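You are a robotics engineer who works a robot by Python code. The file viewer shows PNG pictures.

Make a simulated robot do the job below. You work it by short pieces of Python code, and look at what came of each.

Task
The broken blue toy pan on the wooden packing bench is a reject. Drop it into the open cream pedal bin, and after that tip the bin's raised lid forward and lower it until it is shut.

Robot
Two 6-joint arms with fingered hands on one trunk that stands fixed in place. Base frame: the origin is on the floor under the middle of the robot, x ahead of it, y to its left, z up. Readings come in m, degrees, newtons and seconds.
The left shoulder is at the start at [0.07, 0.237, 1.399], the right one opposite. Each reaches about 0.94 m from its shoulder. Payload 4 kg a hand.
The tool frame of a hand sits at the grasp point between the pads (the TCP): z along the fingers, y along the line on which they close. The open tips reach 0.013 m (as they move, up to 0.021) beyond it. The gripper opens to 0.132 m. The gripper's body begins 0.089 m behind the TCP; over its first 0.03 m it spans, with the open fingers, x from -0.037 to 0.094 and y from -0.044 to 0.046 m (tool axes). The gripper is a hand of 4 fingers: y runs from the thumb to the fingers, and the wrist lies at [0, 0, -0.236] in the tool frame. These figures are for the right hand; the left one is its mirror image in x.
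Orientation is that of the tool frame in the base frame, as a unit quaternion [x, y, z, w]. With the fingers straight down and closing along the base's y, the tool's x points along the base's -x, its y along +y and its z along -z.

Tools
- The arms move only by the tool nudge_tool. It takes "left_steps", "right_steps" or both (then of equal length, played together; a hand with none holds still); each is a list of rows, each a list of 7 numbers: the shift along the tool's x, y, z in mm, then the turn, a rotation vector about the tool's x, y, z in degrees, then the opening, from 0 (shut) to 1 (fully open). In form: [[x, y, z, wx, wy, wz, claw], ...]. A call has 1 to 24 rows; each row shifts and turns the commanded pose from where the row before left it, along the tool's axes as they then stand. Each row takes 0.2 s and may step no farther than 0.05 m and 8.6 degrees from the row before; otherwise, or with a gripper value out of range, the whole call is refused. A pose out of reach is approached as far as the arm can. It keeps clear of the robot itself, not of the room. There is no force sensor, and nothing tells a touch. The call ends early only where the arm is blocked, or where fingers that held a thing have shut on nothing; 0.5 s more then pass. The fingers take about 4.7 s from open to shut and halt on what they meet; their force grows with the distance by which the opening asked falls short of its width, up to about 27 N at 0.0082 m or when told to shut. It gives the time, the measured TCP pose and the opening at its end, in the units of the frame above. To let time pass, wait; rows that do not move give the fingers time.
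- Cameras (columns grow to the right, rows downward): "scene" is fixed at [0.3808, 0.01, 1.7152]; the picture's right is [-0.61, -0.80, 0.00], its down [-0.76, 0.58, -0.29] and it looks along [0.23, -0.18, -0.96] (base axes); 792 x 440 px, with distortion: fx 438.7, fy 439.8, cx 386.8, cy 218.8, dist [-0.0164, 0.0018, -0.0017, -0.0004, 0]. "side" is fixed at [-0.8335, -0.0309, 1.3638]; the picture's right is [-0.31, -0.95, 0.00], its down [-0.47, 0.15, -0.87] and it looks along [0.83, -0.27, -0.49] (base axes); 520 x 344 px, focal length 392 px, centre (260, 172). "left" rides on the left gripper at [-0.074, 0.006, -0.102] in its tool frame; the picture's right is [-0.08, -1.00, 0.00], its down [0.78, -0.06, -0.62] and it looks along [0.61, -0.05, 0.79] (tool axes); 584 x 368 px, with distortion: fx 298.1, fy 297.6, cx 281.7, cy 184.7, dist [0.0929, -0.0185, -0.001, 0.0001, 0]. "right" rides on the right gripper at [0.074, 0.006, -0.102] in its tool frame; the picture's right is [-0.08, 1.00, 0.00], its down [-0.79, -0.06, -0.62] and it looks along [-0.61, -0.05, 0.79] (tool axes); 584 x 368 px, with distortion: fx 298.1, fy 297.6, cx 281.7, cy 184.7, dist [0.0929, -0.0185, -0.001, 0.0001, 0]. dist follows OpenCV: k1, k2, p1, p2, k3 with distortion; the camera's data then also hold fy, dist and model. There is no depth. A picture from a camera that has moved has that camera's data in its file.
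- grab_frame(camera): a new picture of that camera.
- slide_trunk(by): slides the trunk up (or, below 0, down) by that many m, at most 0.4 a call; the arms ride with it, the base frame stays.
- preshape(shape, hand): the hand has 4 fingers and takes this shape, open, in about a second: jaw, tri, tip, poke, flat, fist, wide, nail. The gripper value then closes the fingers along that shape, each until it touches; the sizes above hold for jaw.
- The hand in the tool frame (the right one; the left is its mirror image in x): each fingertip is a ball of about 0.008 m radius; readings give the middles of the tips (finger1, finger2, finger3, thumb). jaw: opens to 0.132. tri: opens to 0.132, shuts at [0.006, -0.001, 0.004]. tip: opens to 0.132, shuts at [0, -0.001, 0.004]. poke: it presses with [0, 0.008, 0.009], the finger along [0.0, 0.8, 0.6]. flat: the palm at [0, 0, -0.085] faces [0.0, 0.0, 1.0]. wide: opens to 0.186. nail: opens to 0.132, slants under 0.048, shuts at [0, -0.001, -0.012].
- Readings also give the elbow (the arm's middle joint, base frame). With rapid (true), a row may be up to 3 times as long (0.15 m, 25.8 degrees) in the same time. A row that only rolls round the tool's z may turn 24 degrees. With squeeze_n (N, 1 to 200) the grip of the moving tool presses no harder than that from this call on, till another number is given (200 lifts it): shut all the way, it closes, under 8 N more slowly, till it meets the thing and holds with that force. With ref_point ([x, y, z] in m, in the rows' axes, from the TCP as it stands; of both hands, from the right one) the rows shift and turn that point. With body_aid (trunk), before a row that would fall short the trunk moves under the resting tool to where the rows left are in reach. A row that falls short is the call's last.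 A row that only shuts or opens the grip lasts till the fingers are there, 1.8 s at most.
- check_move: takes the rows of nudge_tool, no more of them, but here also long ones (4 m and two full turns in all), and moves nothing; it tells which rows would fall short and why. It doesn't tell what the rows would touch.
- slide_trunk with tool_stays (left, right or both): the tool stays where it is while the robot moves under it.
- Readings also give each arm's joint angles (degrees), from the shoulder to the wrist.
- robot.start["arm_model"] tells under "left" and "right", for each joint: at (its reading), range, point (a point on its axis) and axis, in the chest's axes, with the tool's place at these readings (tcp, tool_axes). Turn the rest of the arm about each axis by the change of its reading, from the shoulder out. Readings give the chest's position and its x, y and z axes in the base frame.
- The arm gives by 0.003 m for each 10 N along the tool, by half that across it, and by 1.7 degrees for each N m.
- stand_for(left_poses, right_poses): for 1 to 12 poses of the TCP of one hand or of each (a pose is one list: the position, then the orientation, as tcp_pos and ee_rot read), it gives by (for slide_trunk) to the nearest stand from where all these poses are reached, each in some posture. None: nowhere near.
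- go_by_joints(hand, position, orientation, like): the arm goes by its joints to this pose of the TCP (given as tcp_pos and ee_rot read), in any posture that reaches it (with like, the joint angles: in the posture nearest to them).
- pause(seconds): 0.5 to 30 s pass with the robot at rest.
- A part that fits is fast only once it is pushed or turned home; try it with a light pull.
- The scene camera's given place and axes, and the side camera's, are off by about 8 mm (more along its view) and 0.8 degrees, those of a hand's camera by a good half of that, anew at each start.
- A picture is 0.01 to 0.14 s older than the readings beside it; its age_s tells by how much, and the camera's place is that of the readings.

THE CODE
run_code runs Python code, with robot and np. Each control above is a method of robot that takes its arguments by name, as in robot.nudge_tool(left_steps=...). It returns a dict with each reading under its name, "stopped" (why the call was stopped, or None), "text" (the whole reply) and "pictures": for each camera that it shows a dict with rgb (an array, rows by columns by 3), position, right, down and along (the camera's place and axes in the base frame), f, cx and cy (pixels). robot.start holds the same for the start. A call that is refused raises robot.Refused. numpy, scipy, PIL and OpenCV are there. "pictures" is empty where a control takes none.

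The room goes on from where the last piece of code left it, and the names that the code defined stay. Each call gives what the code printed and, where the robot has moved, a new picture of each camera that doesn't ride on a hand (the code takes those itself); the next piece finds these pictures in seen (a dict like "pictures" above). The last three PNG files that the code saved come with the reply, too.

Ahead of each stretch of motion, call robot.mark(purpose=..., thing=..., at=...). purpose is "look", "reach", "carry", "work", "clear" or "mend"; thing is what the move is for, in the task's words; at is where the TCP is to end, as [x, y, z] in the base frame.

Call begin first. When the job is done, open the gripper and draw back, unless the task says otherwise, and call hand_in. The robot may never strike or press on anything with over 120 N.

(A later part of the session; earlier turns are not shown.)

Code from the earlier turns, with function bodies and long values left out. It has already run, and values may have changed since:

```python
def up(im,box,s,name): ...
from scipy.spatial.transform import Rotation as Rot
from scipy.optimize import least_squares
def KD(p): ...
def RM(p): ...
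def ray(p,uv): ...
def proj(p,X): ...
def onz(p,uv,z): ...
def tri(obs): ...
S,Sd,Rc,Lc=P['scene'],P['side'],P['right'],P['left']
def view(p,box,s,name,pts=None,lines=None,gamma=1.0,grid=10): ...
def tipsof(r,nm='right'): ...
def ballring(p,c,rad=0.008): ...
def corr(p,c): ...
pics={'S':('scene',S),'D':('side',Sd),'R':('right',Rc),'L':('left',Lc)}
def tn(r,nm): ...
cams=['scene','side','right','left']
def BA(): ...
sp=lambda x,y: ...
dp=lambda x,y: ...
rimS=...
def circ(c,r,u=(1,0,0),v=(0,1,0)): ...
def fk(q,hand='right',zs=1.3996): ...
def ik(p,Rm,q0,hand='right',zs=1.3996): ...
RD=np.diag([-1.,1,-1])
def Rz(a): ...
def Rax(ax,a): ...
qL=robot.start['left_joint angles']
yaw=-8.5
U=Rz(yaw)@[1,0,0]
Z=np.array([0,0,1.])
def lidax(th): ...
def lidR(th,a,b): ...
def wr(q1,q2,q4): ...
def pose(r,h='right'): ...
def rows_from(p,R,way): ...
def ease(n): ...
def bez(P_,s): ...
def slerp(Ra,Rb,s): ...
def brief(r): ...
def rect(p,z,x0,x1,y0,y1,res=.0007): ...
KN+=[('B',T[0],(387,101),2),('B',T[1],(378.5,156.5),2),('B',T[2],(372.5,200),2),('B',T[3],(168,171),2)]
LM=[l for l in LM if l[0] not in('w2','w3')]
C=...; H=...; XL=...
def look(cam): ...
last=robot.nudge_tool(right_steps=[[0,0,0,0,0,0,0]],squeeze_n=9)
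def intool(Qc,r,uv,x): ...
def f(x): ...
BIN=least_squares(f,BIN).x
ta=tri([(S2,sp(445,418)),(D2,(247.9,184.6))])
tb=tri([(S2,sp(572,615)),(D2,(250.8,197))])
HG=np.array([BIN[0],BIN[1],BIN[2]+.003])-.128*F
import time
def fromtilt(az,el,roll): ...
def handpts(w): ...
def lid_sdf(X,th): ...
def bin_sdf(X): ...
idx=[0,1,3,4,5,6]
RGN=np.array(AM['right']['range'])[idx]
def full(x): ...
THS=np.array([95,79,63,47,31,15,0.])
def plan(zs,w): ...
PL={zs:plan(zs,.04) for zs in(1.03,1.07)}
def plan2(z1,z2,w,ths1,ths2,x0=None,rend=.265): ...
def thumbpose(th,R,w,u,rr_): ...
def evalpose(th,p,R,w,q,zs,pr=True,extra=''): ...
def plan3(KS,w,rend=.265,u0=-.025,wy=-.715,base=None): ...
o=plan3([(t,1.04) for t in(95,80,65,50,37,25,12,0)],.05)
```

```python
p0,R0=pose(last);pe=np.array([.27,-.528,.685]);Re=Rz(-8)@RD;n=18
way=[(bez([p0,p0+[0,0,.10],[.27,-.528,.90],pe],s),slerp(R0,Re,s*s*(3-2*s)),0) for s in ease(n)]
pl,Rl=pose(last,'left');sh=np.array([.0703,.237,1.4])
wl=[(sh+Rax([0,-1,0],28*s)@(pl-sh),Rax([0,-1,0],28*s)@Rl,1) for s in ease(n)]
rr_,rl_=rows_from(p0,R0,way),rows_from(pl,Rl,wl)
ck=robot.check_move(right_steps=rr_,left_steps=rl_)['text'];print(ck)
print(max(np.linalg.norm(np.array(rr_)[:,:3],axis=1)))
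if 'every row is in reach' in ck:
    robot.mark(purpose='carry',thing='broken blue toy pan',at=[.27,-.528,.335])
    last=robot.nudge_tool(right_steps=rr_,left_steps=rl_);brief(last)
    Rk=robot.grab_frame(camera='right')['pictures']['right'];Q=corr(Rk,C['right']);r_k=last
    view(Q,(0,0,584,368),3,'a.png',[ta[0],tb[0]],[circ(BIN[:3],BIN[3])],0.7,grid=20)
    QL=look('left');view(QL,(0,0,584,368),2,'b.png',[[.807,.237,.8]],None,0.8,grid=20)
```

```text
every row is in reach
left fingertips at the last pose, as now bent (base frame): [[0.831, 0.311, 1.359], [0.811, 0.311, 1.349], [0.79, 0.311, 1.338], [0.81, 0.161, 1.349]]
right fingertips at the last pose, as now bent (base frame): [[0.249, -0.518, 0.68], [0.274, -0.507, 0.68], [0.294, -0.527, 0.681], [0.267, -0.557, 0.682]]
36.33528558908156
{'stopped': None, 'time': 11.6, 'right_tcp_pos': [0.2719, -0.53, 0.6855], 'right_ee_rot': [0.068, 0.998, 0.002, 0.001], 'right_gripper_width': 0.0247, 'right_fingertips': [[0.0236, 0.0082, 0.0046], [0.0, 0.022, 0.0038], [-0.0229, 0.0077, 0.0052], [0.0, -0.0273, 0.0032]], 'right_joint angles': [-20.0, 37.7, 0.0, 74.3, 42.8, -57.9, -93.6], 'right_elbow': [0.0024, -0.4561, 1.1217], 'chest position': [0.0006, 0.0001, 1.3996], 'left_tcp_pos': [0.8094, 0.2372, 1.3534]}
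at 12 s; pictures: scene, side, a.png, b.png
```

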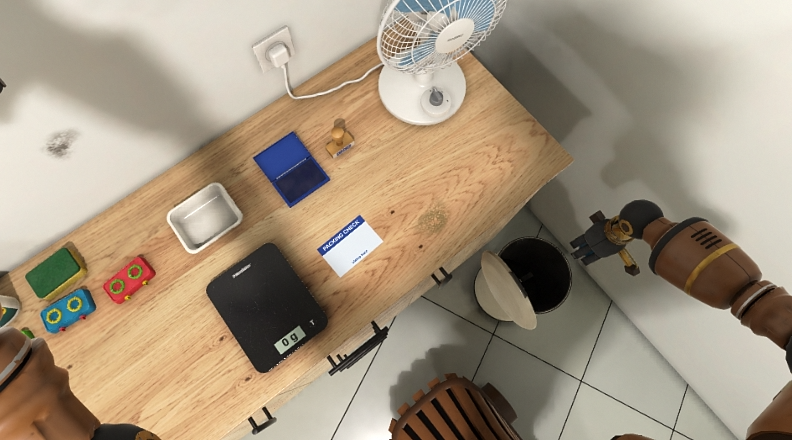

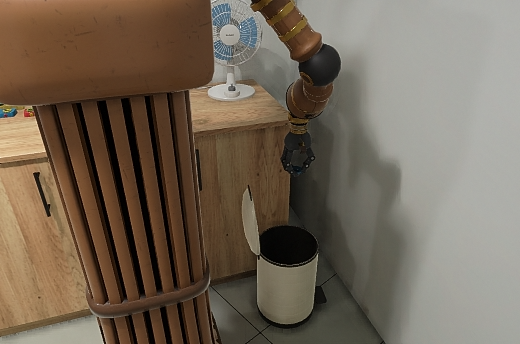

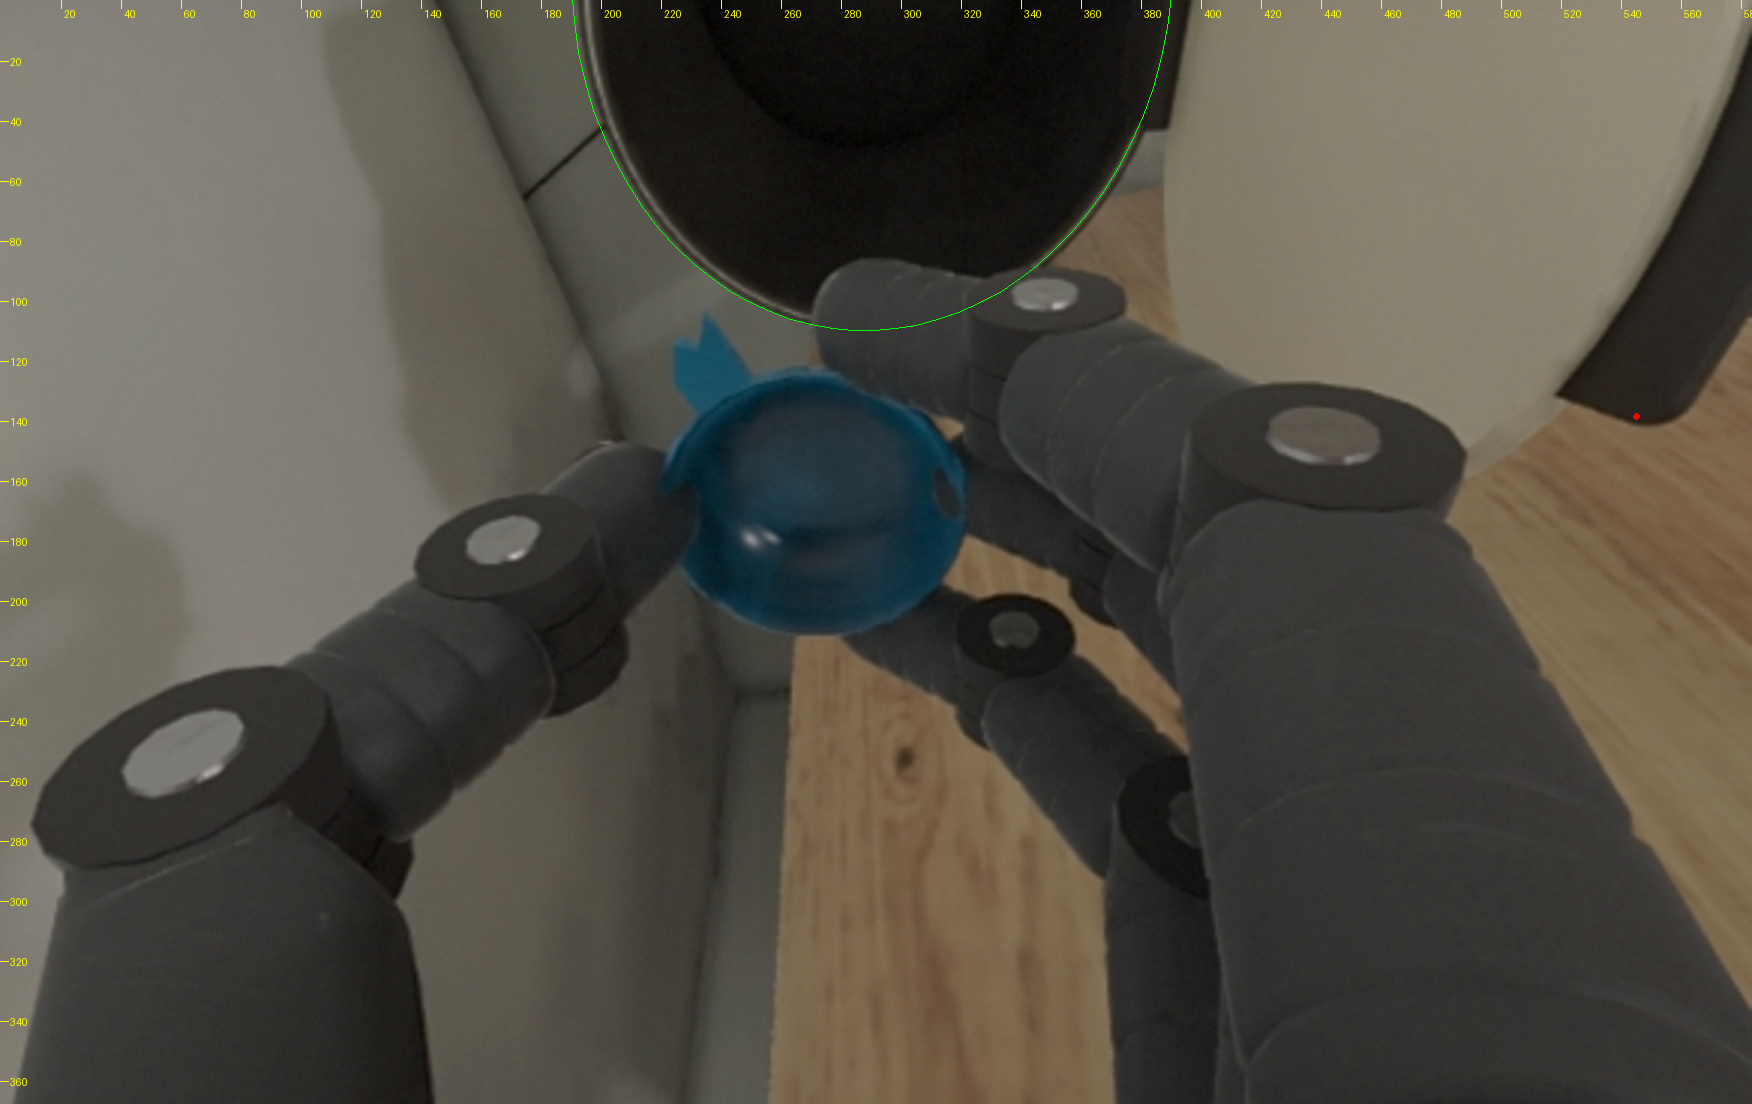

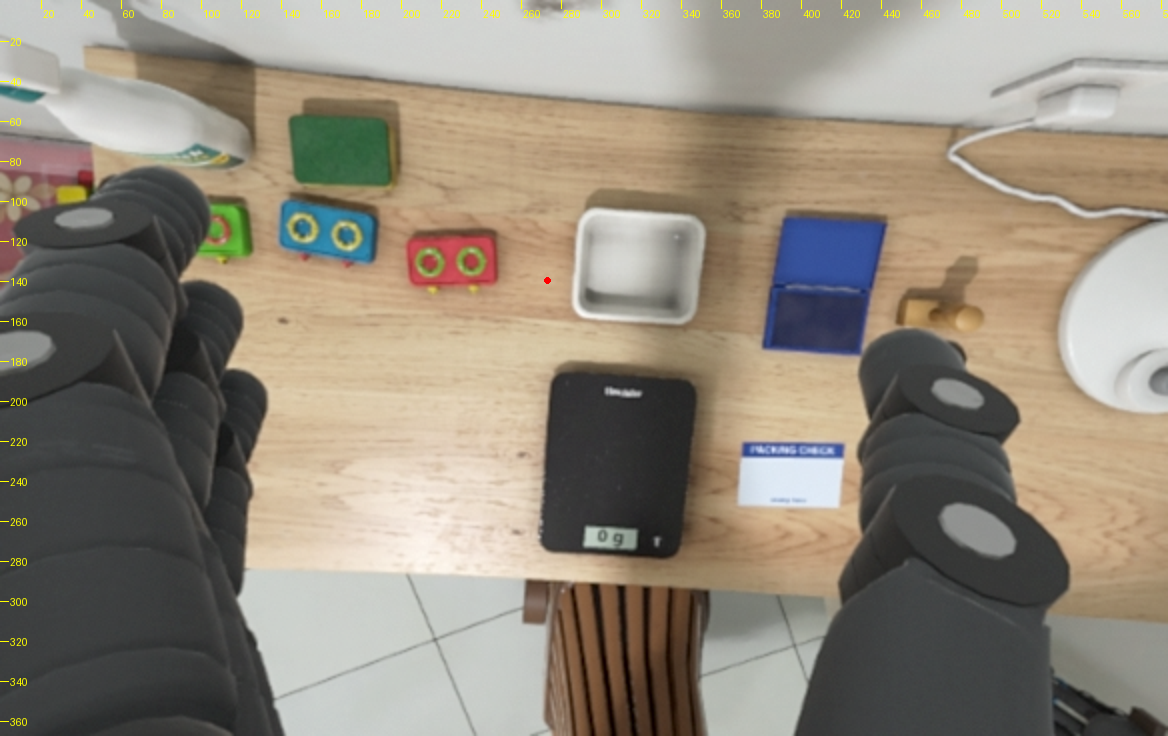

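```python
Sk=robot.grab_frame(camera='scene')['pictures']['scene'];Dk=robot.grab_frame(camera='side')['pictures']['side']
last=robot.slide_trunk(by=-0.355);brief(last)
Rm_=robot.grab_frame(camera='right')['pictures']['right'];Q=corr(Rm_,C['right']);r_m=last
view(Q,(0,0,584,368),3,'a.png',None,[circ(BIN[:3],BIN[3])[np.r_[54:72,0:18]]],0.7,grid=20)
print(seen['scene']['position'])
```

```text
{'stopped': None, 'time': 16.4, 'right_tcp_pos': [0.2713, -0.5305, 0.3307], 'right_ee_rot': [0.069, 0.998, 0.001, 0.001], 'right_gripper_width': 0.0244, 'right_fingertips': [[0.0236, 0.0082, 0.0046], [0.0, 0.022, 0.0038], [-0.023, 0.0084, 0.0053], [-0.0001, -0.0279, 0.0029]], 'right_joint angles': [-20.1, 37.8, 0.0, 74.5, 42.8, -57.9, -93.4], 'right_elbow': [0.0006, -0.457, 0.7719], 'chest position': [0.0002, -0.0013, 1.0444], 'left_tcp_pos': [0.8088, 0.2386, 0.9966]}
[0.3808 0.01   1.7152]
at 16 s; pictures: scene, side, a.png
```

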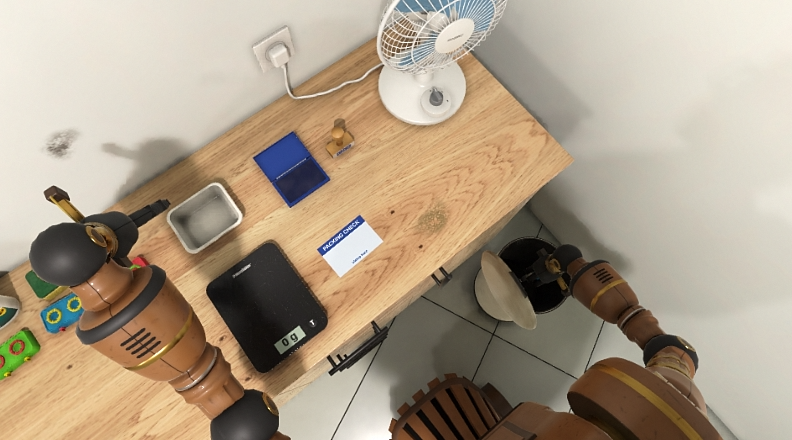

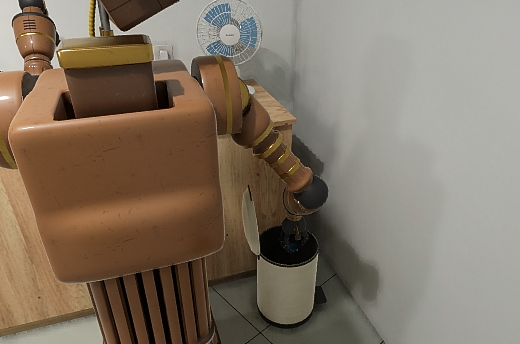

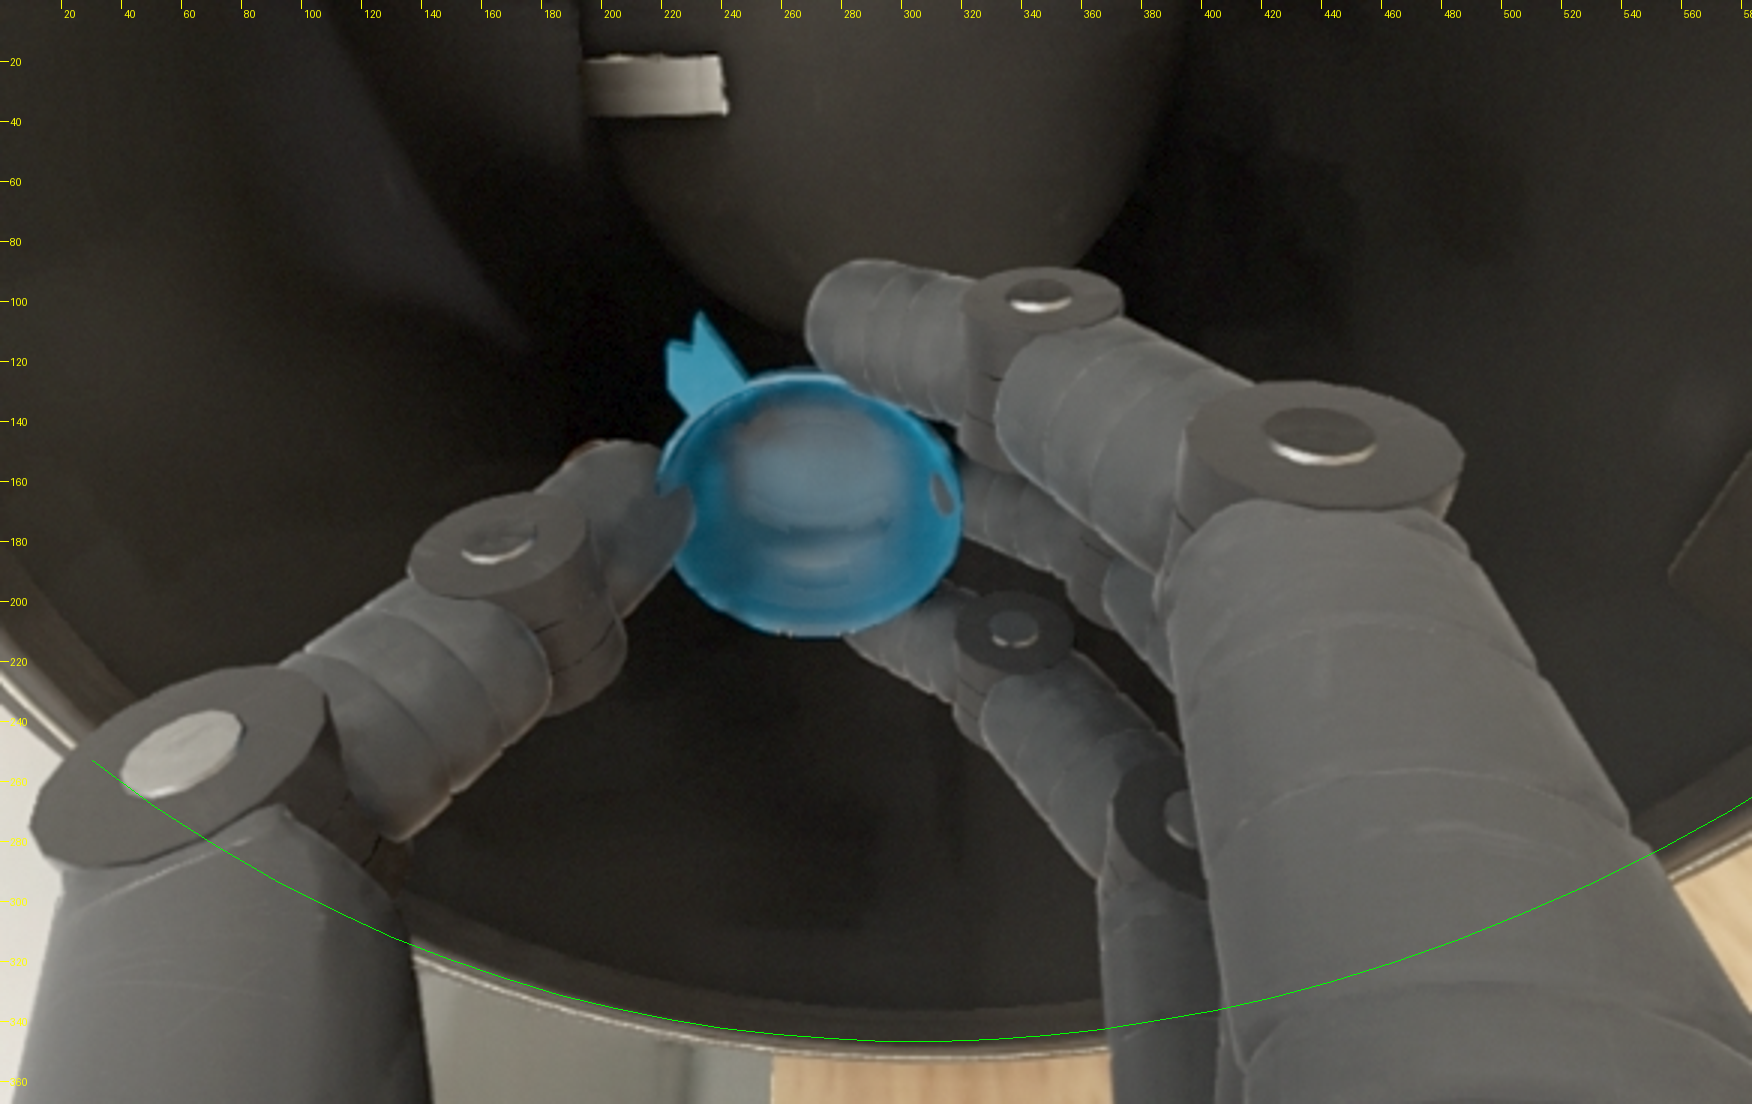

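```python
robot.mark(purpose='clear',thing='broken blue toy pan',at=[.271,-.53,.331])
last=robot.nudge_tool(right_steps=[[0,0,0,0,0,0,.44]]);brief(last)
Rn=robot.grab_frame(camera='right')['pictures']['right'];Q=corr(Rn,C['right']);r_n=last
view(Q,(0,0,584,368),3,'a.png',None,None,0.7,grid=20)
Sn=look('scene');view(Sn,(455,220,595,345),8,'b.png',tipsof(last),None,0.5)
```

```text
{'stopped': None, 'time': 17.8, 'right_tcp_pos': [0.2717, -0.5302, 0.3302], 'right_ee_rot': [0.069, 0.998, 0.001, 0.001], 'right_gripper_width': 0.0579, 'right_fingertips': [[0.023, 0.0351, 0.0048], [0.0004, 0.0374, 0.0052], [-0.0224, 0.0365, 0.0052], [-0.0004, -0.0398, 0.0026]], 'right_joint angles': [-20.0, 37.7, 0.0, 74.4, 42.8, -57.9, -93.5], 'right_elbow': [0.0006, -0.457, 0.7719], 'chest position': [0.0002, -0.0013, 1.0444], 'left_tcp_pos': [0.8077, 0.2363, 0.9971]}
at 18 s; pictures: scene, side, a.png, b.png
```

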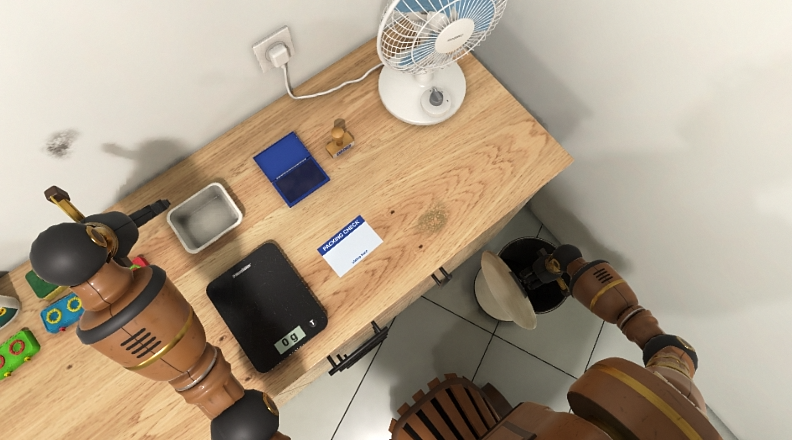

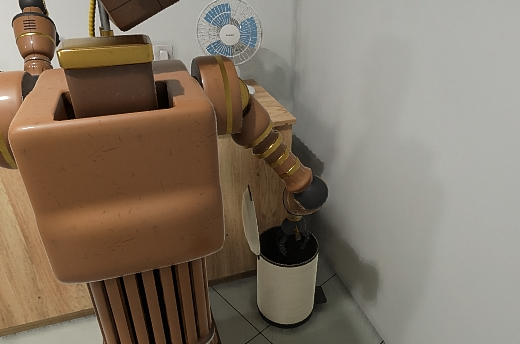

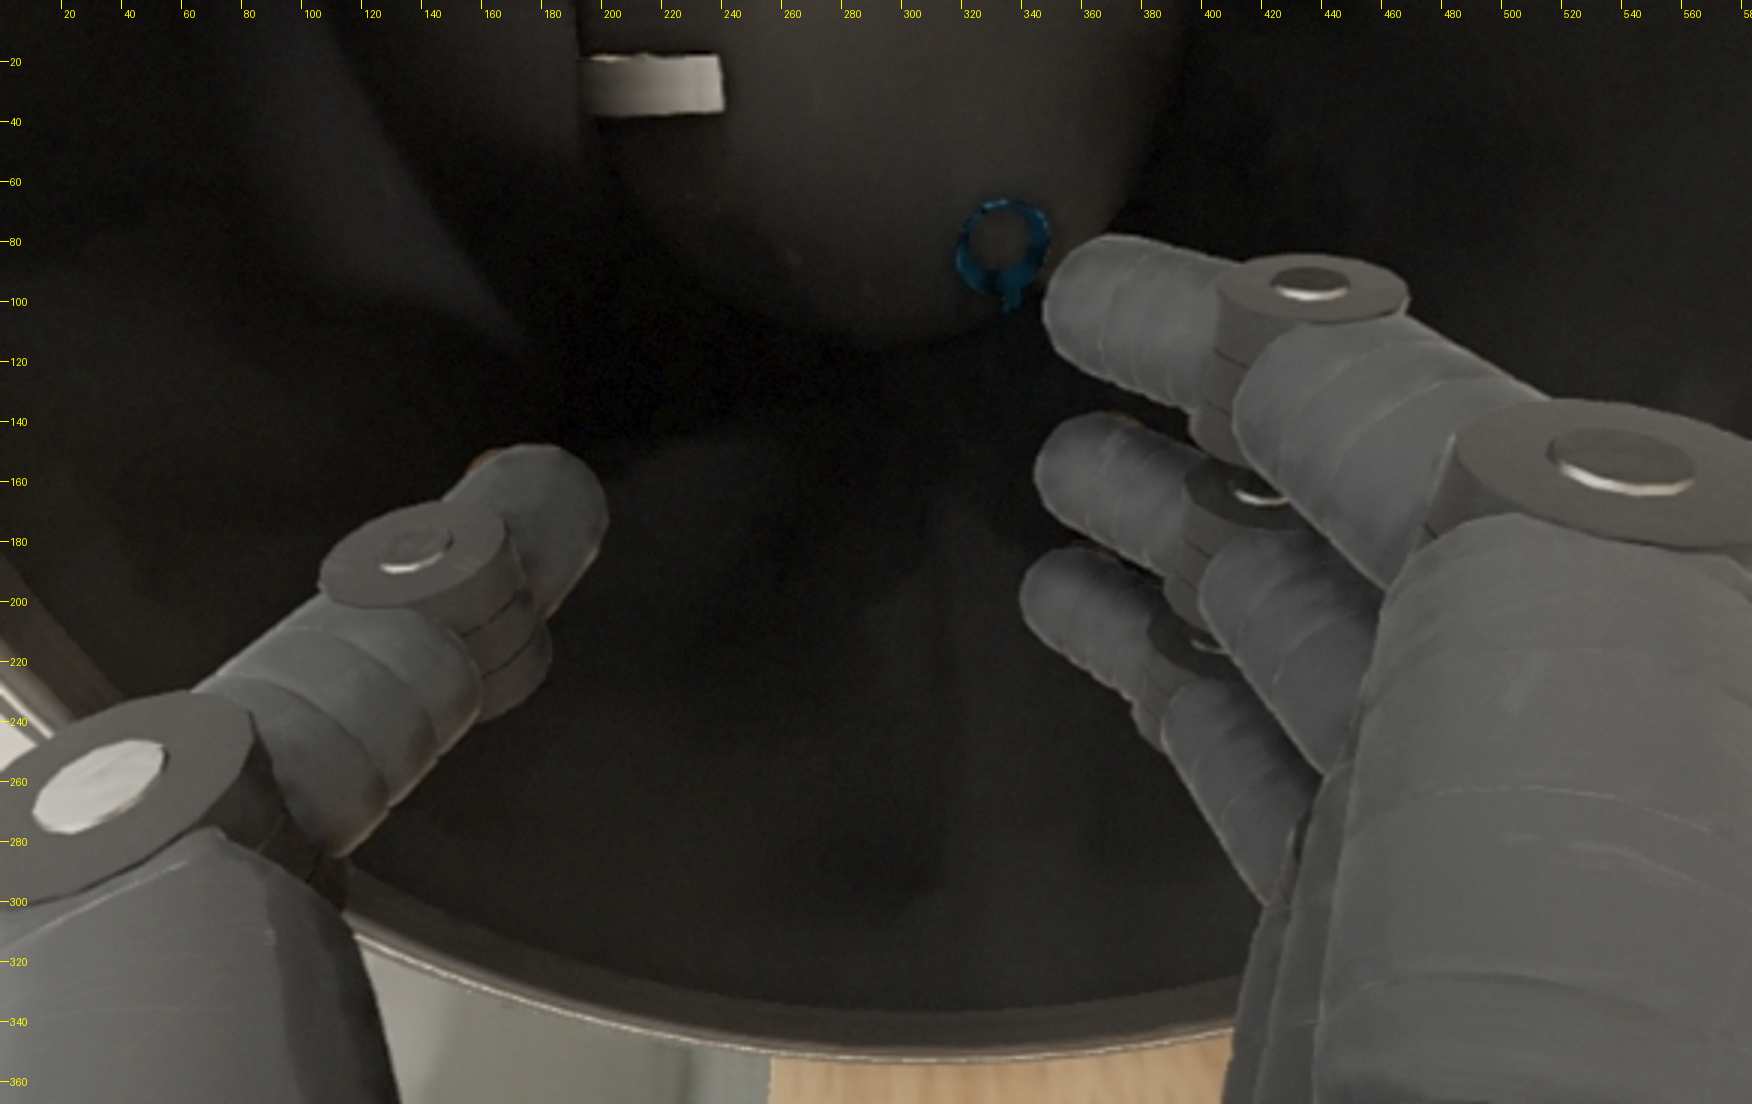

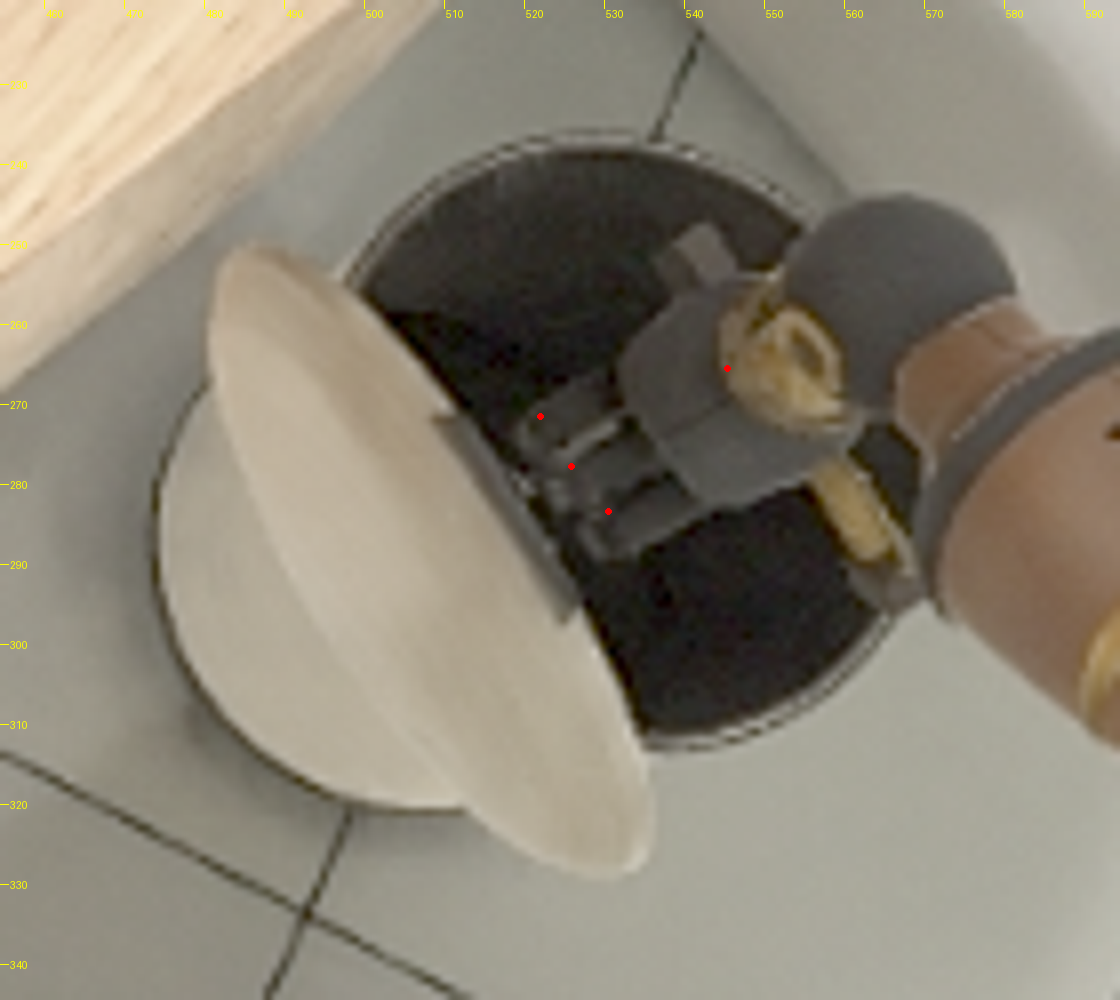

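```python
pics['K']=('right',Rk);pics['N']=('right',Rn)
LMd={l[0]:l for l in LM}
LMd['kd1'][2]['K']=(905/3-.5,758/3-.5);LMd['t2'][2]['K']=(525/3-.5,198/3-.5)
LMd['cf'][2]['S']=(573.2,159)
k3=lambda L:[(x/3-.5,y/3-.5) for x,y in L]
RIM={'K':k3([(583,5),(600,110),(650,212),(720,280),(805,322),(1045,268),(1100,200),(1140,130)]),
     'N':k3([(2,710),(48,748),(356,935),(500,1003),(700,1048),(900,1063),(1100,1053),(1232,1030)]),
     'S':rimS,'D':[(230+x/11-.5,175+y/11-.5) for x,y in[(400,610),(500,568),(620,555),(740,570),(850,620),(935,700),(968,780),(945,875),(860,950),(760,985),(660,995),(540,982),(430,940)]]}
UND={'K':k3([(1190,5),(1170,130),(1165,200),(1170,270),(1183,345),(1470,478),(1558,397),(1620,320),(1680,215),(1720,120),(1750,30)]),
     'S':[sp(*a) for a in[(360,298),(420,370),(600,655),(640,750),(655,810)]],
     'D':[(253,199),(256,218),(258.5,235),(259.6,248)]}
# lip outline: (picture, pixel, which edge)
TAB=[('K',k3([(1560,398)])[0],'far'),('K',k3([(1610,417)])[0],'far'),('K',k3([(1705,388)])[0],'out'),('K',k3([(1750,320)])[0],'out'),
     ('S',sp(457,413),'far_c'),('S',sp(583,607),'near_c'),('D',(248.3,184.3),'far_c')]
def BA2(x0=None):
    X0=np.array([XL[n] for n,_,_ in LM])
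    def geom(g):
        cx,cy,zr,rb,yw,th,hd,hz,rl,tr_,tw=g
        U_=Rz(np.degrees(yw))@[1,0,0];F_=Rz(np.degrees(yw))@[0,-1,0];c=np.array([cx,cy,zr+.001])
        hg=c-hd*F_+hz*Z;Rl=Rax(-U_,np.degrees(th));return U_,F_,hg,hg+Rl@(c-hg),Rl@F_,Rl@Z
    def res(x):
        C_={c:x[6*i:6*i+6] for i,c in enumerate(cams)};H_=x[24];g=x[25:36];X=x[36:].reshape(-1,3)
        Q={k:corr(p,C_[c]) for k,(c,p) in pics.items()};r=[]
        for c in cams:
            s=1 if c in('scene','side') else .6
            r+=list(C_[c]/(s*np.array([.006,.006,.01,.01,.01,.01])))
        for (n,z,o),Xi in zip(LM,X):
            for k,uv in o.items(): r+=list((proj(Q[k],Xi)[0]-uv)/(.6 if k in 'SD' else 1.3))
            if z is not None: r.append((Xi[2]-(H_ if z=='H' else z))/.0007)
        for k,Xi,uv,s in KN: r+=list((proj(Q[k],Xi)[0]-uv)/s)
        for k,L in RIM.items():
            for uv in L: r.append((np.linalg.norm(onz(Q[k],uv,g[2])[:2]-g[:2])-g[3])/(.003 if k in 'SD' else .0015))
        U_,F_,hg,lc,lr,ln=geom(g)
        def onl(k,uv):
            o,d=ray(Q[k],uv);return o+d*((lc-o)@ln)/(d@ln)-lc
        t=np.linspace(0,2*np.pi,720)[:,None];ring=lc+g[8]*(np.cos(t)*U_+np.sin(t)*lr)
        for k,L in UND.items():
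            pr=proj(Q[k],ring).astype(np.float32) if k in 'SD' else None
            for uv in L:
                if k in 'SD':
                    pp=proj(Q[k],ring);i=np.argmin(((pp[:-1]-uv)**2).sum(1));e=pp[i+1]-pp[i];v=uv-pp[i]
                    r.append((e[0]*v[1]-e[1]*v[0])/np.linalg.norm(e)/.8)
                else: r.append((np.linalg.norm(onl(k,uv))-g[8])/.002)
        for k,uv,e in TAB:
            if e=='far': r.append((onl(k,uv)@U_-g[10])/.001)
            elif e=='near': r.append((onl(k,uv)@U_+g[10])/.001)
            elif e=='out': r.append((onl(k,uv)@lr-g[9])/.001)
            else: r+=list((proj(Q[k],lc+(g[9]-.002)*lr+(1 if e=='far_c' else -1)*(g[10]-.001)*U_)[0]-uv)/.8)
        r.append((g[8]-g[3]-.001)/.002)
        return np.array(r)
    if x0 is None:x0=np.r_[np.concatenate([C[c] for c in cams]),H,BIN,np.radians(-8.5),np.radians(95),.128,0,.125,.14,.036,X0.ravel()]
    s=least_squares(res,x0,loss='soft_l1',x_scale=.01,max_nfev=12);x=s.x
    sd=np.sqrt(np.diag(np.linalg.inv(s.jac.T@s.jac)))
    print(x[25:36],np.degrees(x[29:31]),'\n',sd[25:36],np.sqrt(np.mean(s.fun**2)),np.abs(s.fun).max())
    return x,geom(x[25:36])
t=time.time();xb,G=BA2();print(G,time.time()-t)
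C={c:xb[6*i:6*i+6] for i,c in enumerate(cams)};print(C)
def overlay(G,g):
    U_,F_,hg,lc,lr,ln=G
    return [circ(g[:3],g[3]),circ(lc,g[8],U_,lr),np.array([lc+.118*lr+g[10]*U_,lc+g[9]*lr+g[10]*U_,lc+g[9]*lr,lc+g[9]*lr-g[10]*U_,lc+.118*lr-g[10]*U_]),np.array([hg-.04*U_,hg+.04*U_])]
ov=overlay(G,xb[25:36])
view(corr(Rk,C['right']),(170,0,584,180),4,'a.png',None,ov,0.6,grid=20)
view(corr(S,C['scene']),(455,220,595,345),8,'b.png',None,ov,0.6)
view(corr(Sd,C['side']),(230,175,330,275),10,'c.png',None,ov,0.6)
```

```text
[ 0.2774 -0.5117  0.3467  0.1216 -0.1592  1.6565  0.1277  0.0055  0.1219  0.1434  0.0353] [-9.1239 94.9085] 
 [0.0014 0.0012 0.0008 0.0006 0.0064 0.0088 0.0007 0.002  0.0021 0.0026 0.0016] 0.5368565896914622 2.2252472975762316
(array([ 0.9873, -0.1586,  0.    ]), array([-0.1586, -0.9873,  0.    ]), array([ 0.2977, -0.3857,  0.3532]), array([ 0.2985, -0.3803,  0.4809]), array([0.0136, 0.0845, 0.9963]), array([ 0.158 ,  0.9837, -0.0856])) 5.115803241729736
{'scene': array([ 0.0008, -0.0007, -0.0041,  0.002 , -0.0109, -0.0056]), 'side': array([ 0.0004,  0.0008,  0.0005,  0.008 , -0.0002, -0.0025]), 'right': array([ 0.0025,  0.0026,  0.0061, -0.0029, -0.0089,  0.0007]), 'left': array([ 0.0014, -0.0001,  0.0002,  0.0017,  0.0002,  0.0035])}
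at 18 s; pictures: a.png, b.png, c.png
```

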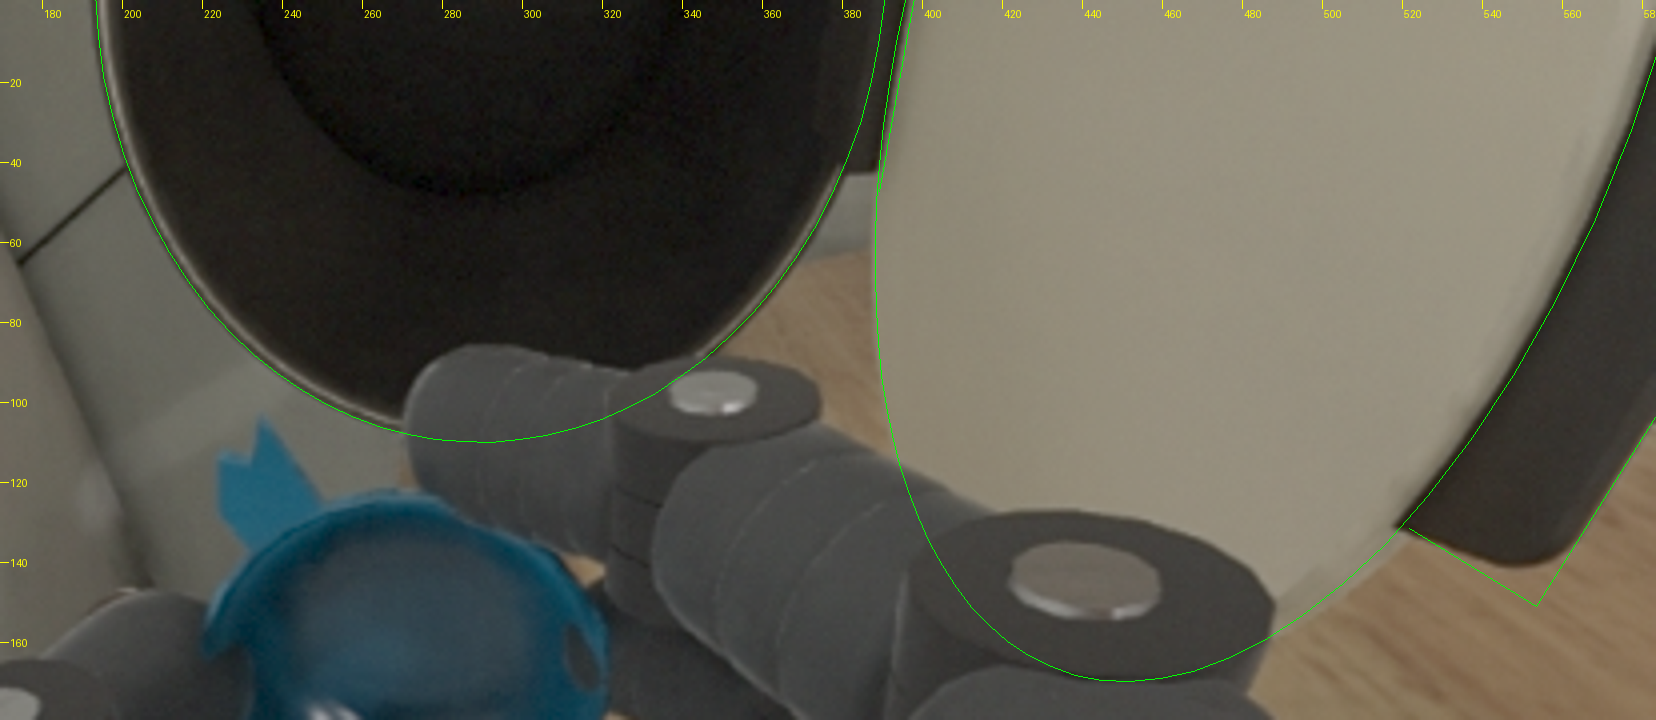

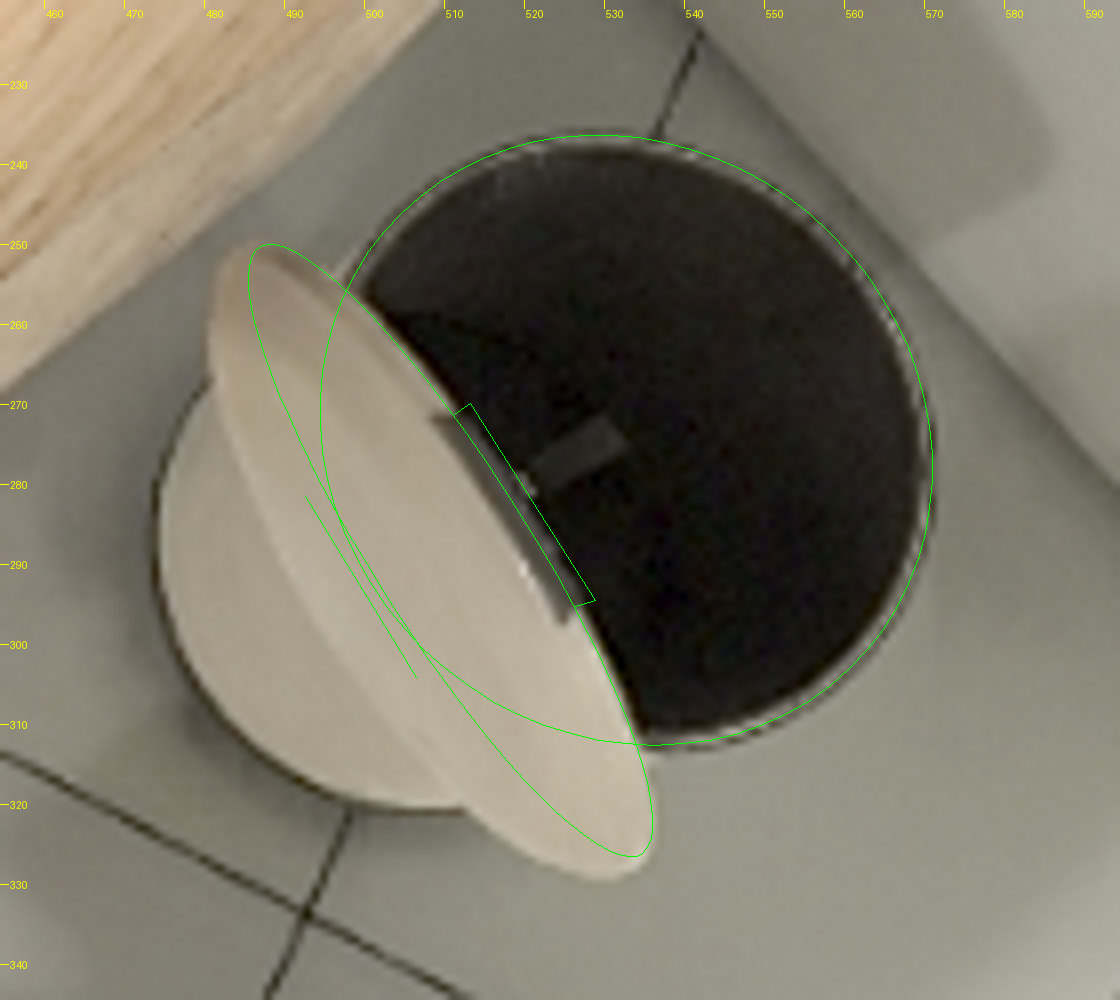

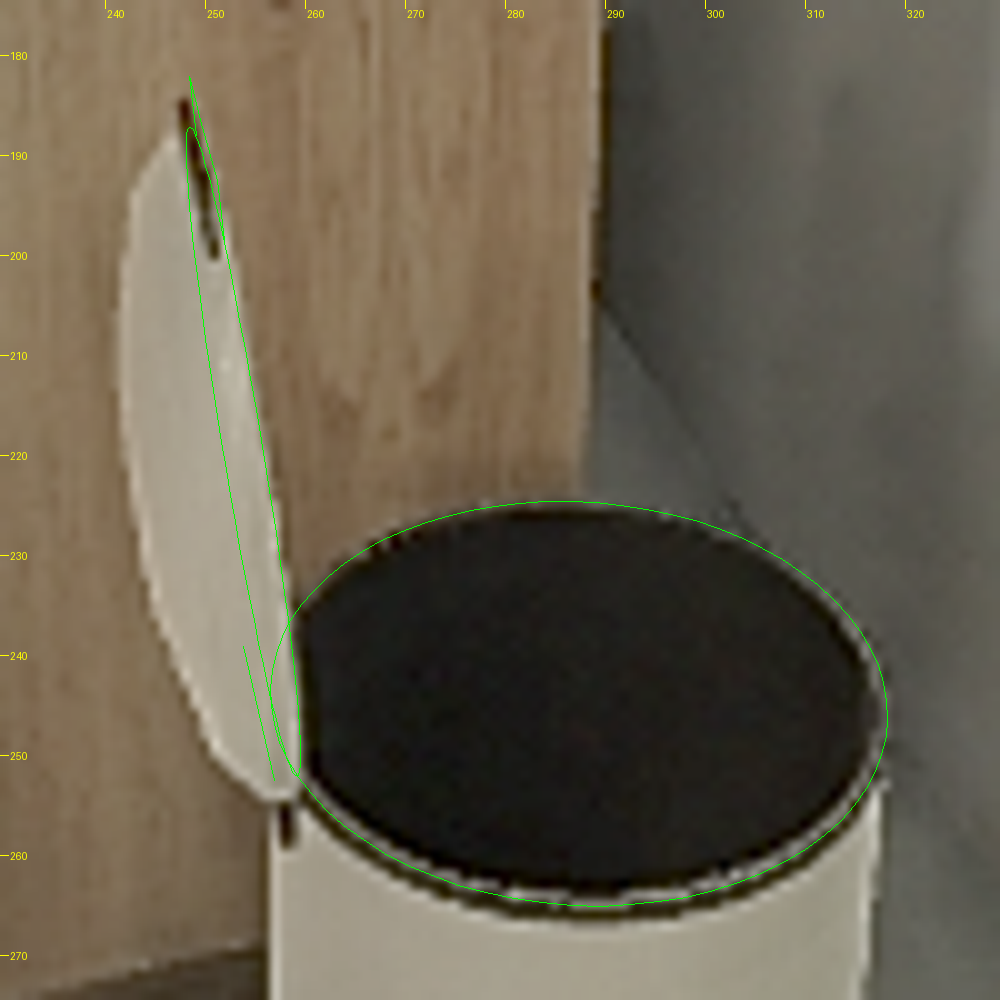

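```python
U,F,HG=G[:3];BIN=xb[25:29].copy();BIN[3]=.1232;yaw=np.degrees(xb[29]);ZS=1.0444
LID=dict(rc=.128,R=.1245,un=-.0055,sk=.009,dome=.031,tabr=.266,tabw=.036,tn0=-.001,tn1=.003)
def box_(*q):
    q=np.stack(q,-1);return np.linalg.norm(q.clip(0),axis=-1)+np.minimum(q.max(-1),0)
def lid_sdf(X,th):
    r,n=lidax(th);d=X-HG;u=d@U;rr=d@r;nn=d@n;L=LID
    rho=np.hypot(u,rr-L['rc']);top=L['sk']+(L['dome']-L['sk'])*np.clip(1-(rho/L['R'])**2,0,1)**.75
    a=box_(rho-L['R'],np.maximum(L['un']-nn,nn-top))
    b=box_(abs(u)-L['tabw'],np.maximum(rr-L['tabr'],.24-rr),np.maximum(L['tn0']-nn,nn-L['tn1']))
    return np.minimum(a,b)
def bench_sdf(X): return box_(.443-X[:,0],-.6-X[:,1],X[:,2]-.8)
def armpts(q):
    p,R,pts=fk(q,zs=ZS);a=pts[4];b=pts[5]
    return np.array([pts[3],a,a*.6+b*.4,a*.4+b*.6,b]),np.array([.065,.06,.072,.072,.05])
def plan4(ths,w,x0,rend=.261,u0=-.022):
    HP=handpts(w)
    def res(x,show=False):
        Qs=x.reshape(-1,6);r=[];PS=[]
        for th,qq in zip(ths,Qs):
            p,R,pts=fk(full(qq),zs=ZS);(tp,tr),(fp,fr),(bp,br)=HP;PS.append((p,R))
            tp,fp,bp=[p+a@R.T for a in(tp,fp,bp)];rr,n=lidax(th);d=tp[0]-HG
            r+=[(d@U-u0)*700,(d@rr-np.interp(th,[0,20,95],[rend,rend-.002,rend-.003]))*1500,(d@n+.013)*300]
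            cf=(lid_sdf(fp,th)-fr).min();cb=(lid_sdf(bp,th)-br).min();ct=(lid_sdf(tp,th)-tr).min()
            r+=[min(cf-.007,0)*1000,min(cb-.015,0)*1000,ct*1000,min(pts[5][1]+.715,0)*1000,max(pts[5][0]-.345,0)*1000]
            ang=np.degrees(np.arccos(np.clip(R[:,1]@n,-1,1)));r.append(ang/10)
            r+=list(np.minimum(qq-RGN[:,0]-10,0))+list(np.minimum(RGN[:,1]-qq-12,0))+[min(qq[2]-34,0),max(qq[4]+32,0),max(qq[1]-82,0)]
            if show:print(th,qq.round(0),'ang %.0f cf %.3f cb %.3f ct %.3f bin %.3f'%(ang,cf,cb,ct,(bin_sdf(tp)-tr).min()),np.array([d@U,d@rr,d@n]).round(3),'z',R[:,2].round(2),'y',R[:,1].round(2),'wr',pts[5].round(2))
        r+=list((np.diff(Qs,axis=0)/12).ravel())+list((np.diff(Qs,2,axis=0)/5).ravel())
        return PS if show else np.array(r)
    s=least_squares(res,x0.ravel(),max_nfev=60);print(w,s.cost);return s.x.reshape(-1,6),res(s.x,True)
ths=np.array([95,80,65,50,37,25,12,0.]);WG=.052
QA,PA=plan4(ths,WG,o[0])
pS,RS=PA[0];rS,nS=lidax(95)
def clear(p,R,q,w,th):
    (tp,tr),(fp,fr),(bp,br)=handpts(w);X=p+np.vstack([tp,fp,bp])@R.T;rad=np.r_[tr,fr,br]
    q,e=ik(p,R,q,zs=ZS);A,ar=armpts(q);X=np.vstack([X,A]);rad=np.r_[rad,ar]
    print(p.round(3),q[idx].round(0),'e%.1f lid %.3f bin %.3f bench %.3f wall %.3f'%(e,(lid_sdf(X,th)-rad).min(),(bin_sdf(X)-rad).min(),(bench_sdf(X)-rad).min(),(X[:,1]+.817-rad).min()))
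    return q
q=full(QA[0])
for d in(0,.02,.035,.05):q=clear(pS+d*rS-.015*nS,RS,q,WG,95)
```

```text
0.052 64.9069411403994
95.0 [-32.  76. 132.  72. -73. -54.] ang 20 cf 0.044 cb 0.070 ct 0.000 bin 0.256 [-0.022  0.258 -0.012] z [-0.13  0.2  -0.97] y [-0.03  0.98  0.2 ] wr [ 0.31 -0.38  0.85]
80.0 [-33.  83. 118.  90. -77. -72.] ang 13 cf 0.042 cb 0.062 ct 0.000 bin 0.252 [-0.023  0.258 -0.011] z [-0.34  0.23 -0.91] y [-0.05  0.96  0.26] wr [ 0.35 -0.46  0.83]
65.0 [-36.  83.  96. 112. -77. -90.] ang 4 cf 0.036 cb 0.056 ct 0.001 bin 0.243 [-0.023  0.258 -0.012] z [-0.35  0.49 -0.8 ] y [0.21 0.87 0.45] wr [ 0.35 -0.59  0.79]
50.0 [ -41.   81.   82.  123.  -71. -106.] ang 11 cf 0.031 cb 0.061 ct 0.000 bin 0.198 [-0.022  0.258 -0.011] z [-0.18  0.59 -0.79] y [0.27 0.8  0.53] wr [ 0.3  -0.67  0.75]
37.0 [ -44.   76.   74.  130.  -63. -119.] ang 20 cf 0.026 cb 0.065 ct 0.000 bin 0.146 [-0.022  0.259 -0.011] z [ 0.05  0.58 -0.81] y [0.28 0.77 0.57] wr [ 0.24 -0.7   0.72]
25.0 [ -41.   66.   66.  136.  -55. -126.] ang 31 cf 0.019 cb 0.061 ct 0.000 bin 0.095 [-0.022  0.259 -0.013] z [ 0.31  0.51 -0.8 ] y [0.37 0.71 0.59] wr [ 0.18 -0.72  0.66]
12.0 [ -32.   52.   52.  144.  -52. -129.] ang 38 cf 0.010 cb 0.056 ct -0.000 bin 0.037 [-0.022  0.26  -0.015] z [ 0.59  0.37 -0.72] y [0.55 0.47 0.69] wr [ 0.11 -0.71  0.59]
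0.0 [ -21.   42.   34.  153.  -52. -128.] ang 40 cf 0.007 cb 0.050 ct -0.001 bin 0.003 [-0.023  0.261 -0.018] z [ 0.74  0.18 -0.65] y [0.63 0.14 0.76] wr [ 0.08 -0.68  0.52]
[ 0.275 -0.352  0.623] [-39.  90. 131.  78. -61. -52.] e4.3 lid 0.013 bin 0.257 bench 0.091 wall 0.157
[ 0.275 -0.35   0.643] [-35.  90. 133.  80. -65. -51.] e9.6 lid 0.019 bin 0.277 bench 0.092 wall 0.157
[ 0.275 -0.349  0.658] [-32.  90. 134.  81. -68. -50.] e13.1 lid 0.028 bin 0.291 bench 0.096 wall 0.157
[ 0.276 -0.348  0.673] [-30.  90. 135.  83. -71. -49.] e16.2 lid 0.040 bin 0.306 bench 0.102 wall 0.157
at 18 s; pictures: none, as the robot has not moved
```

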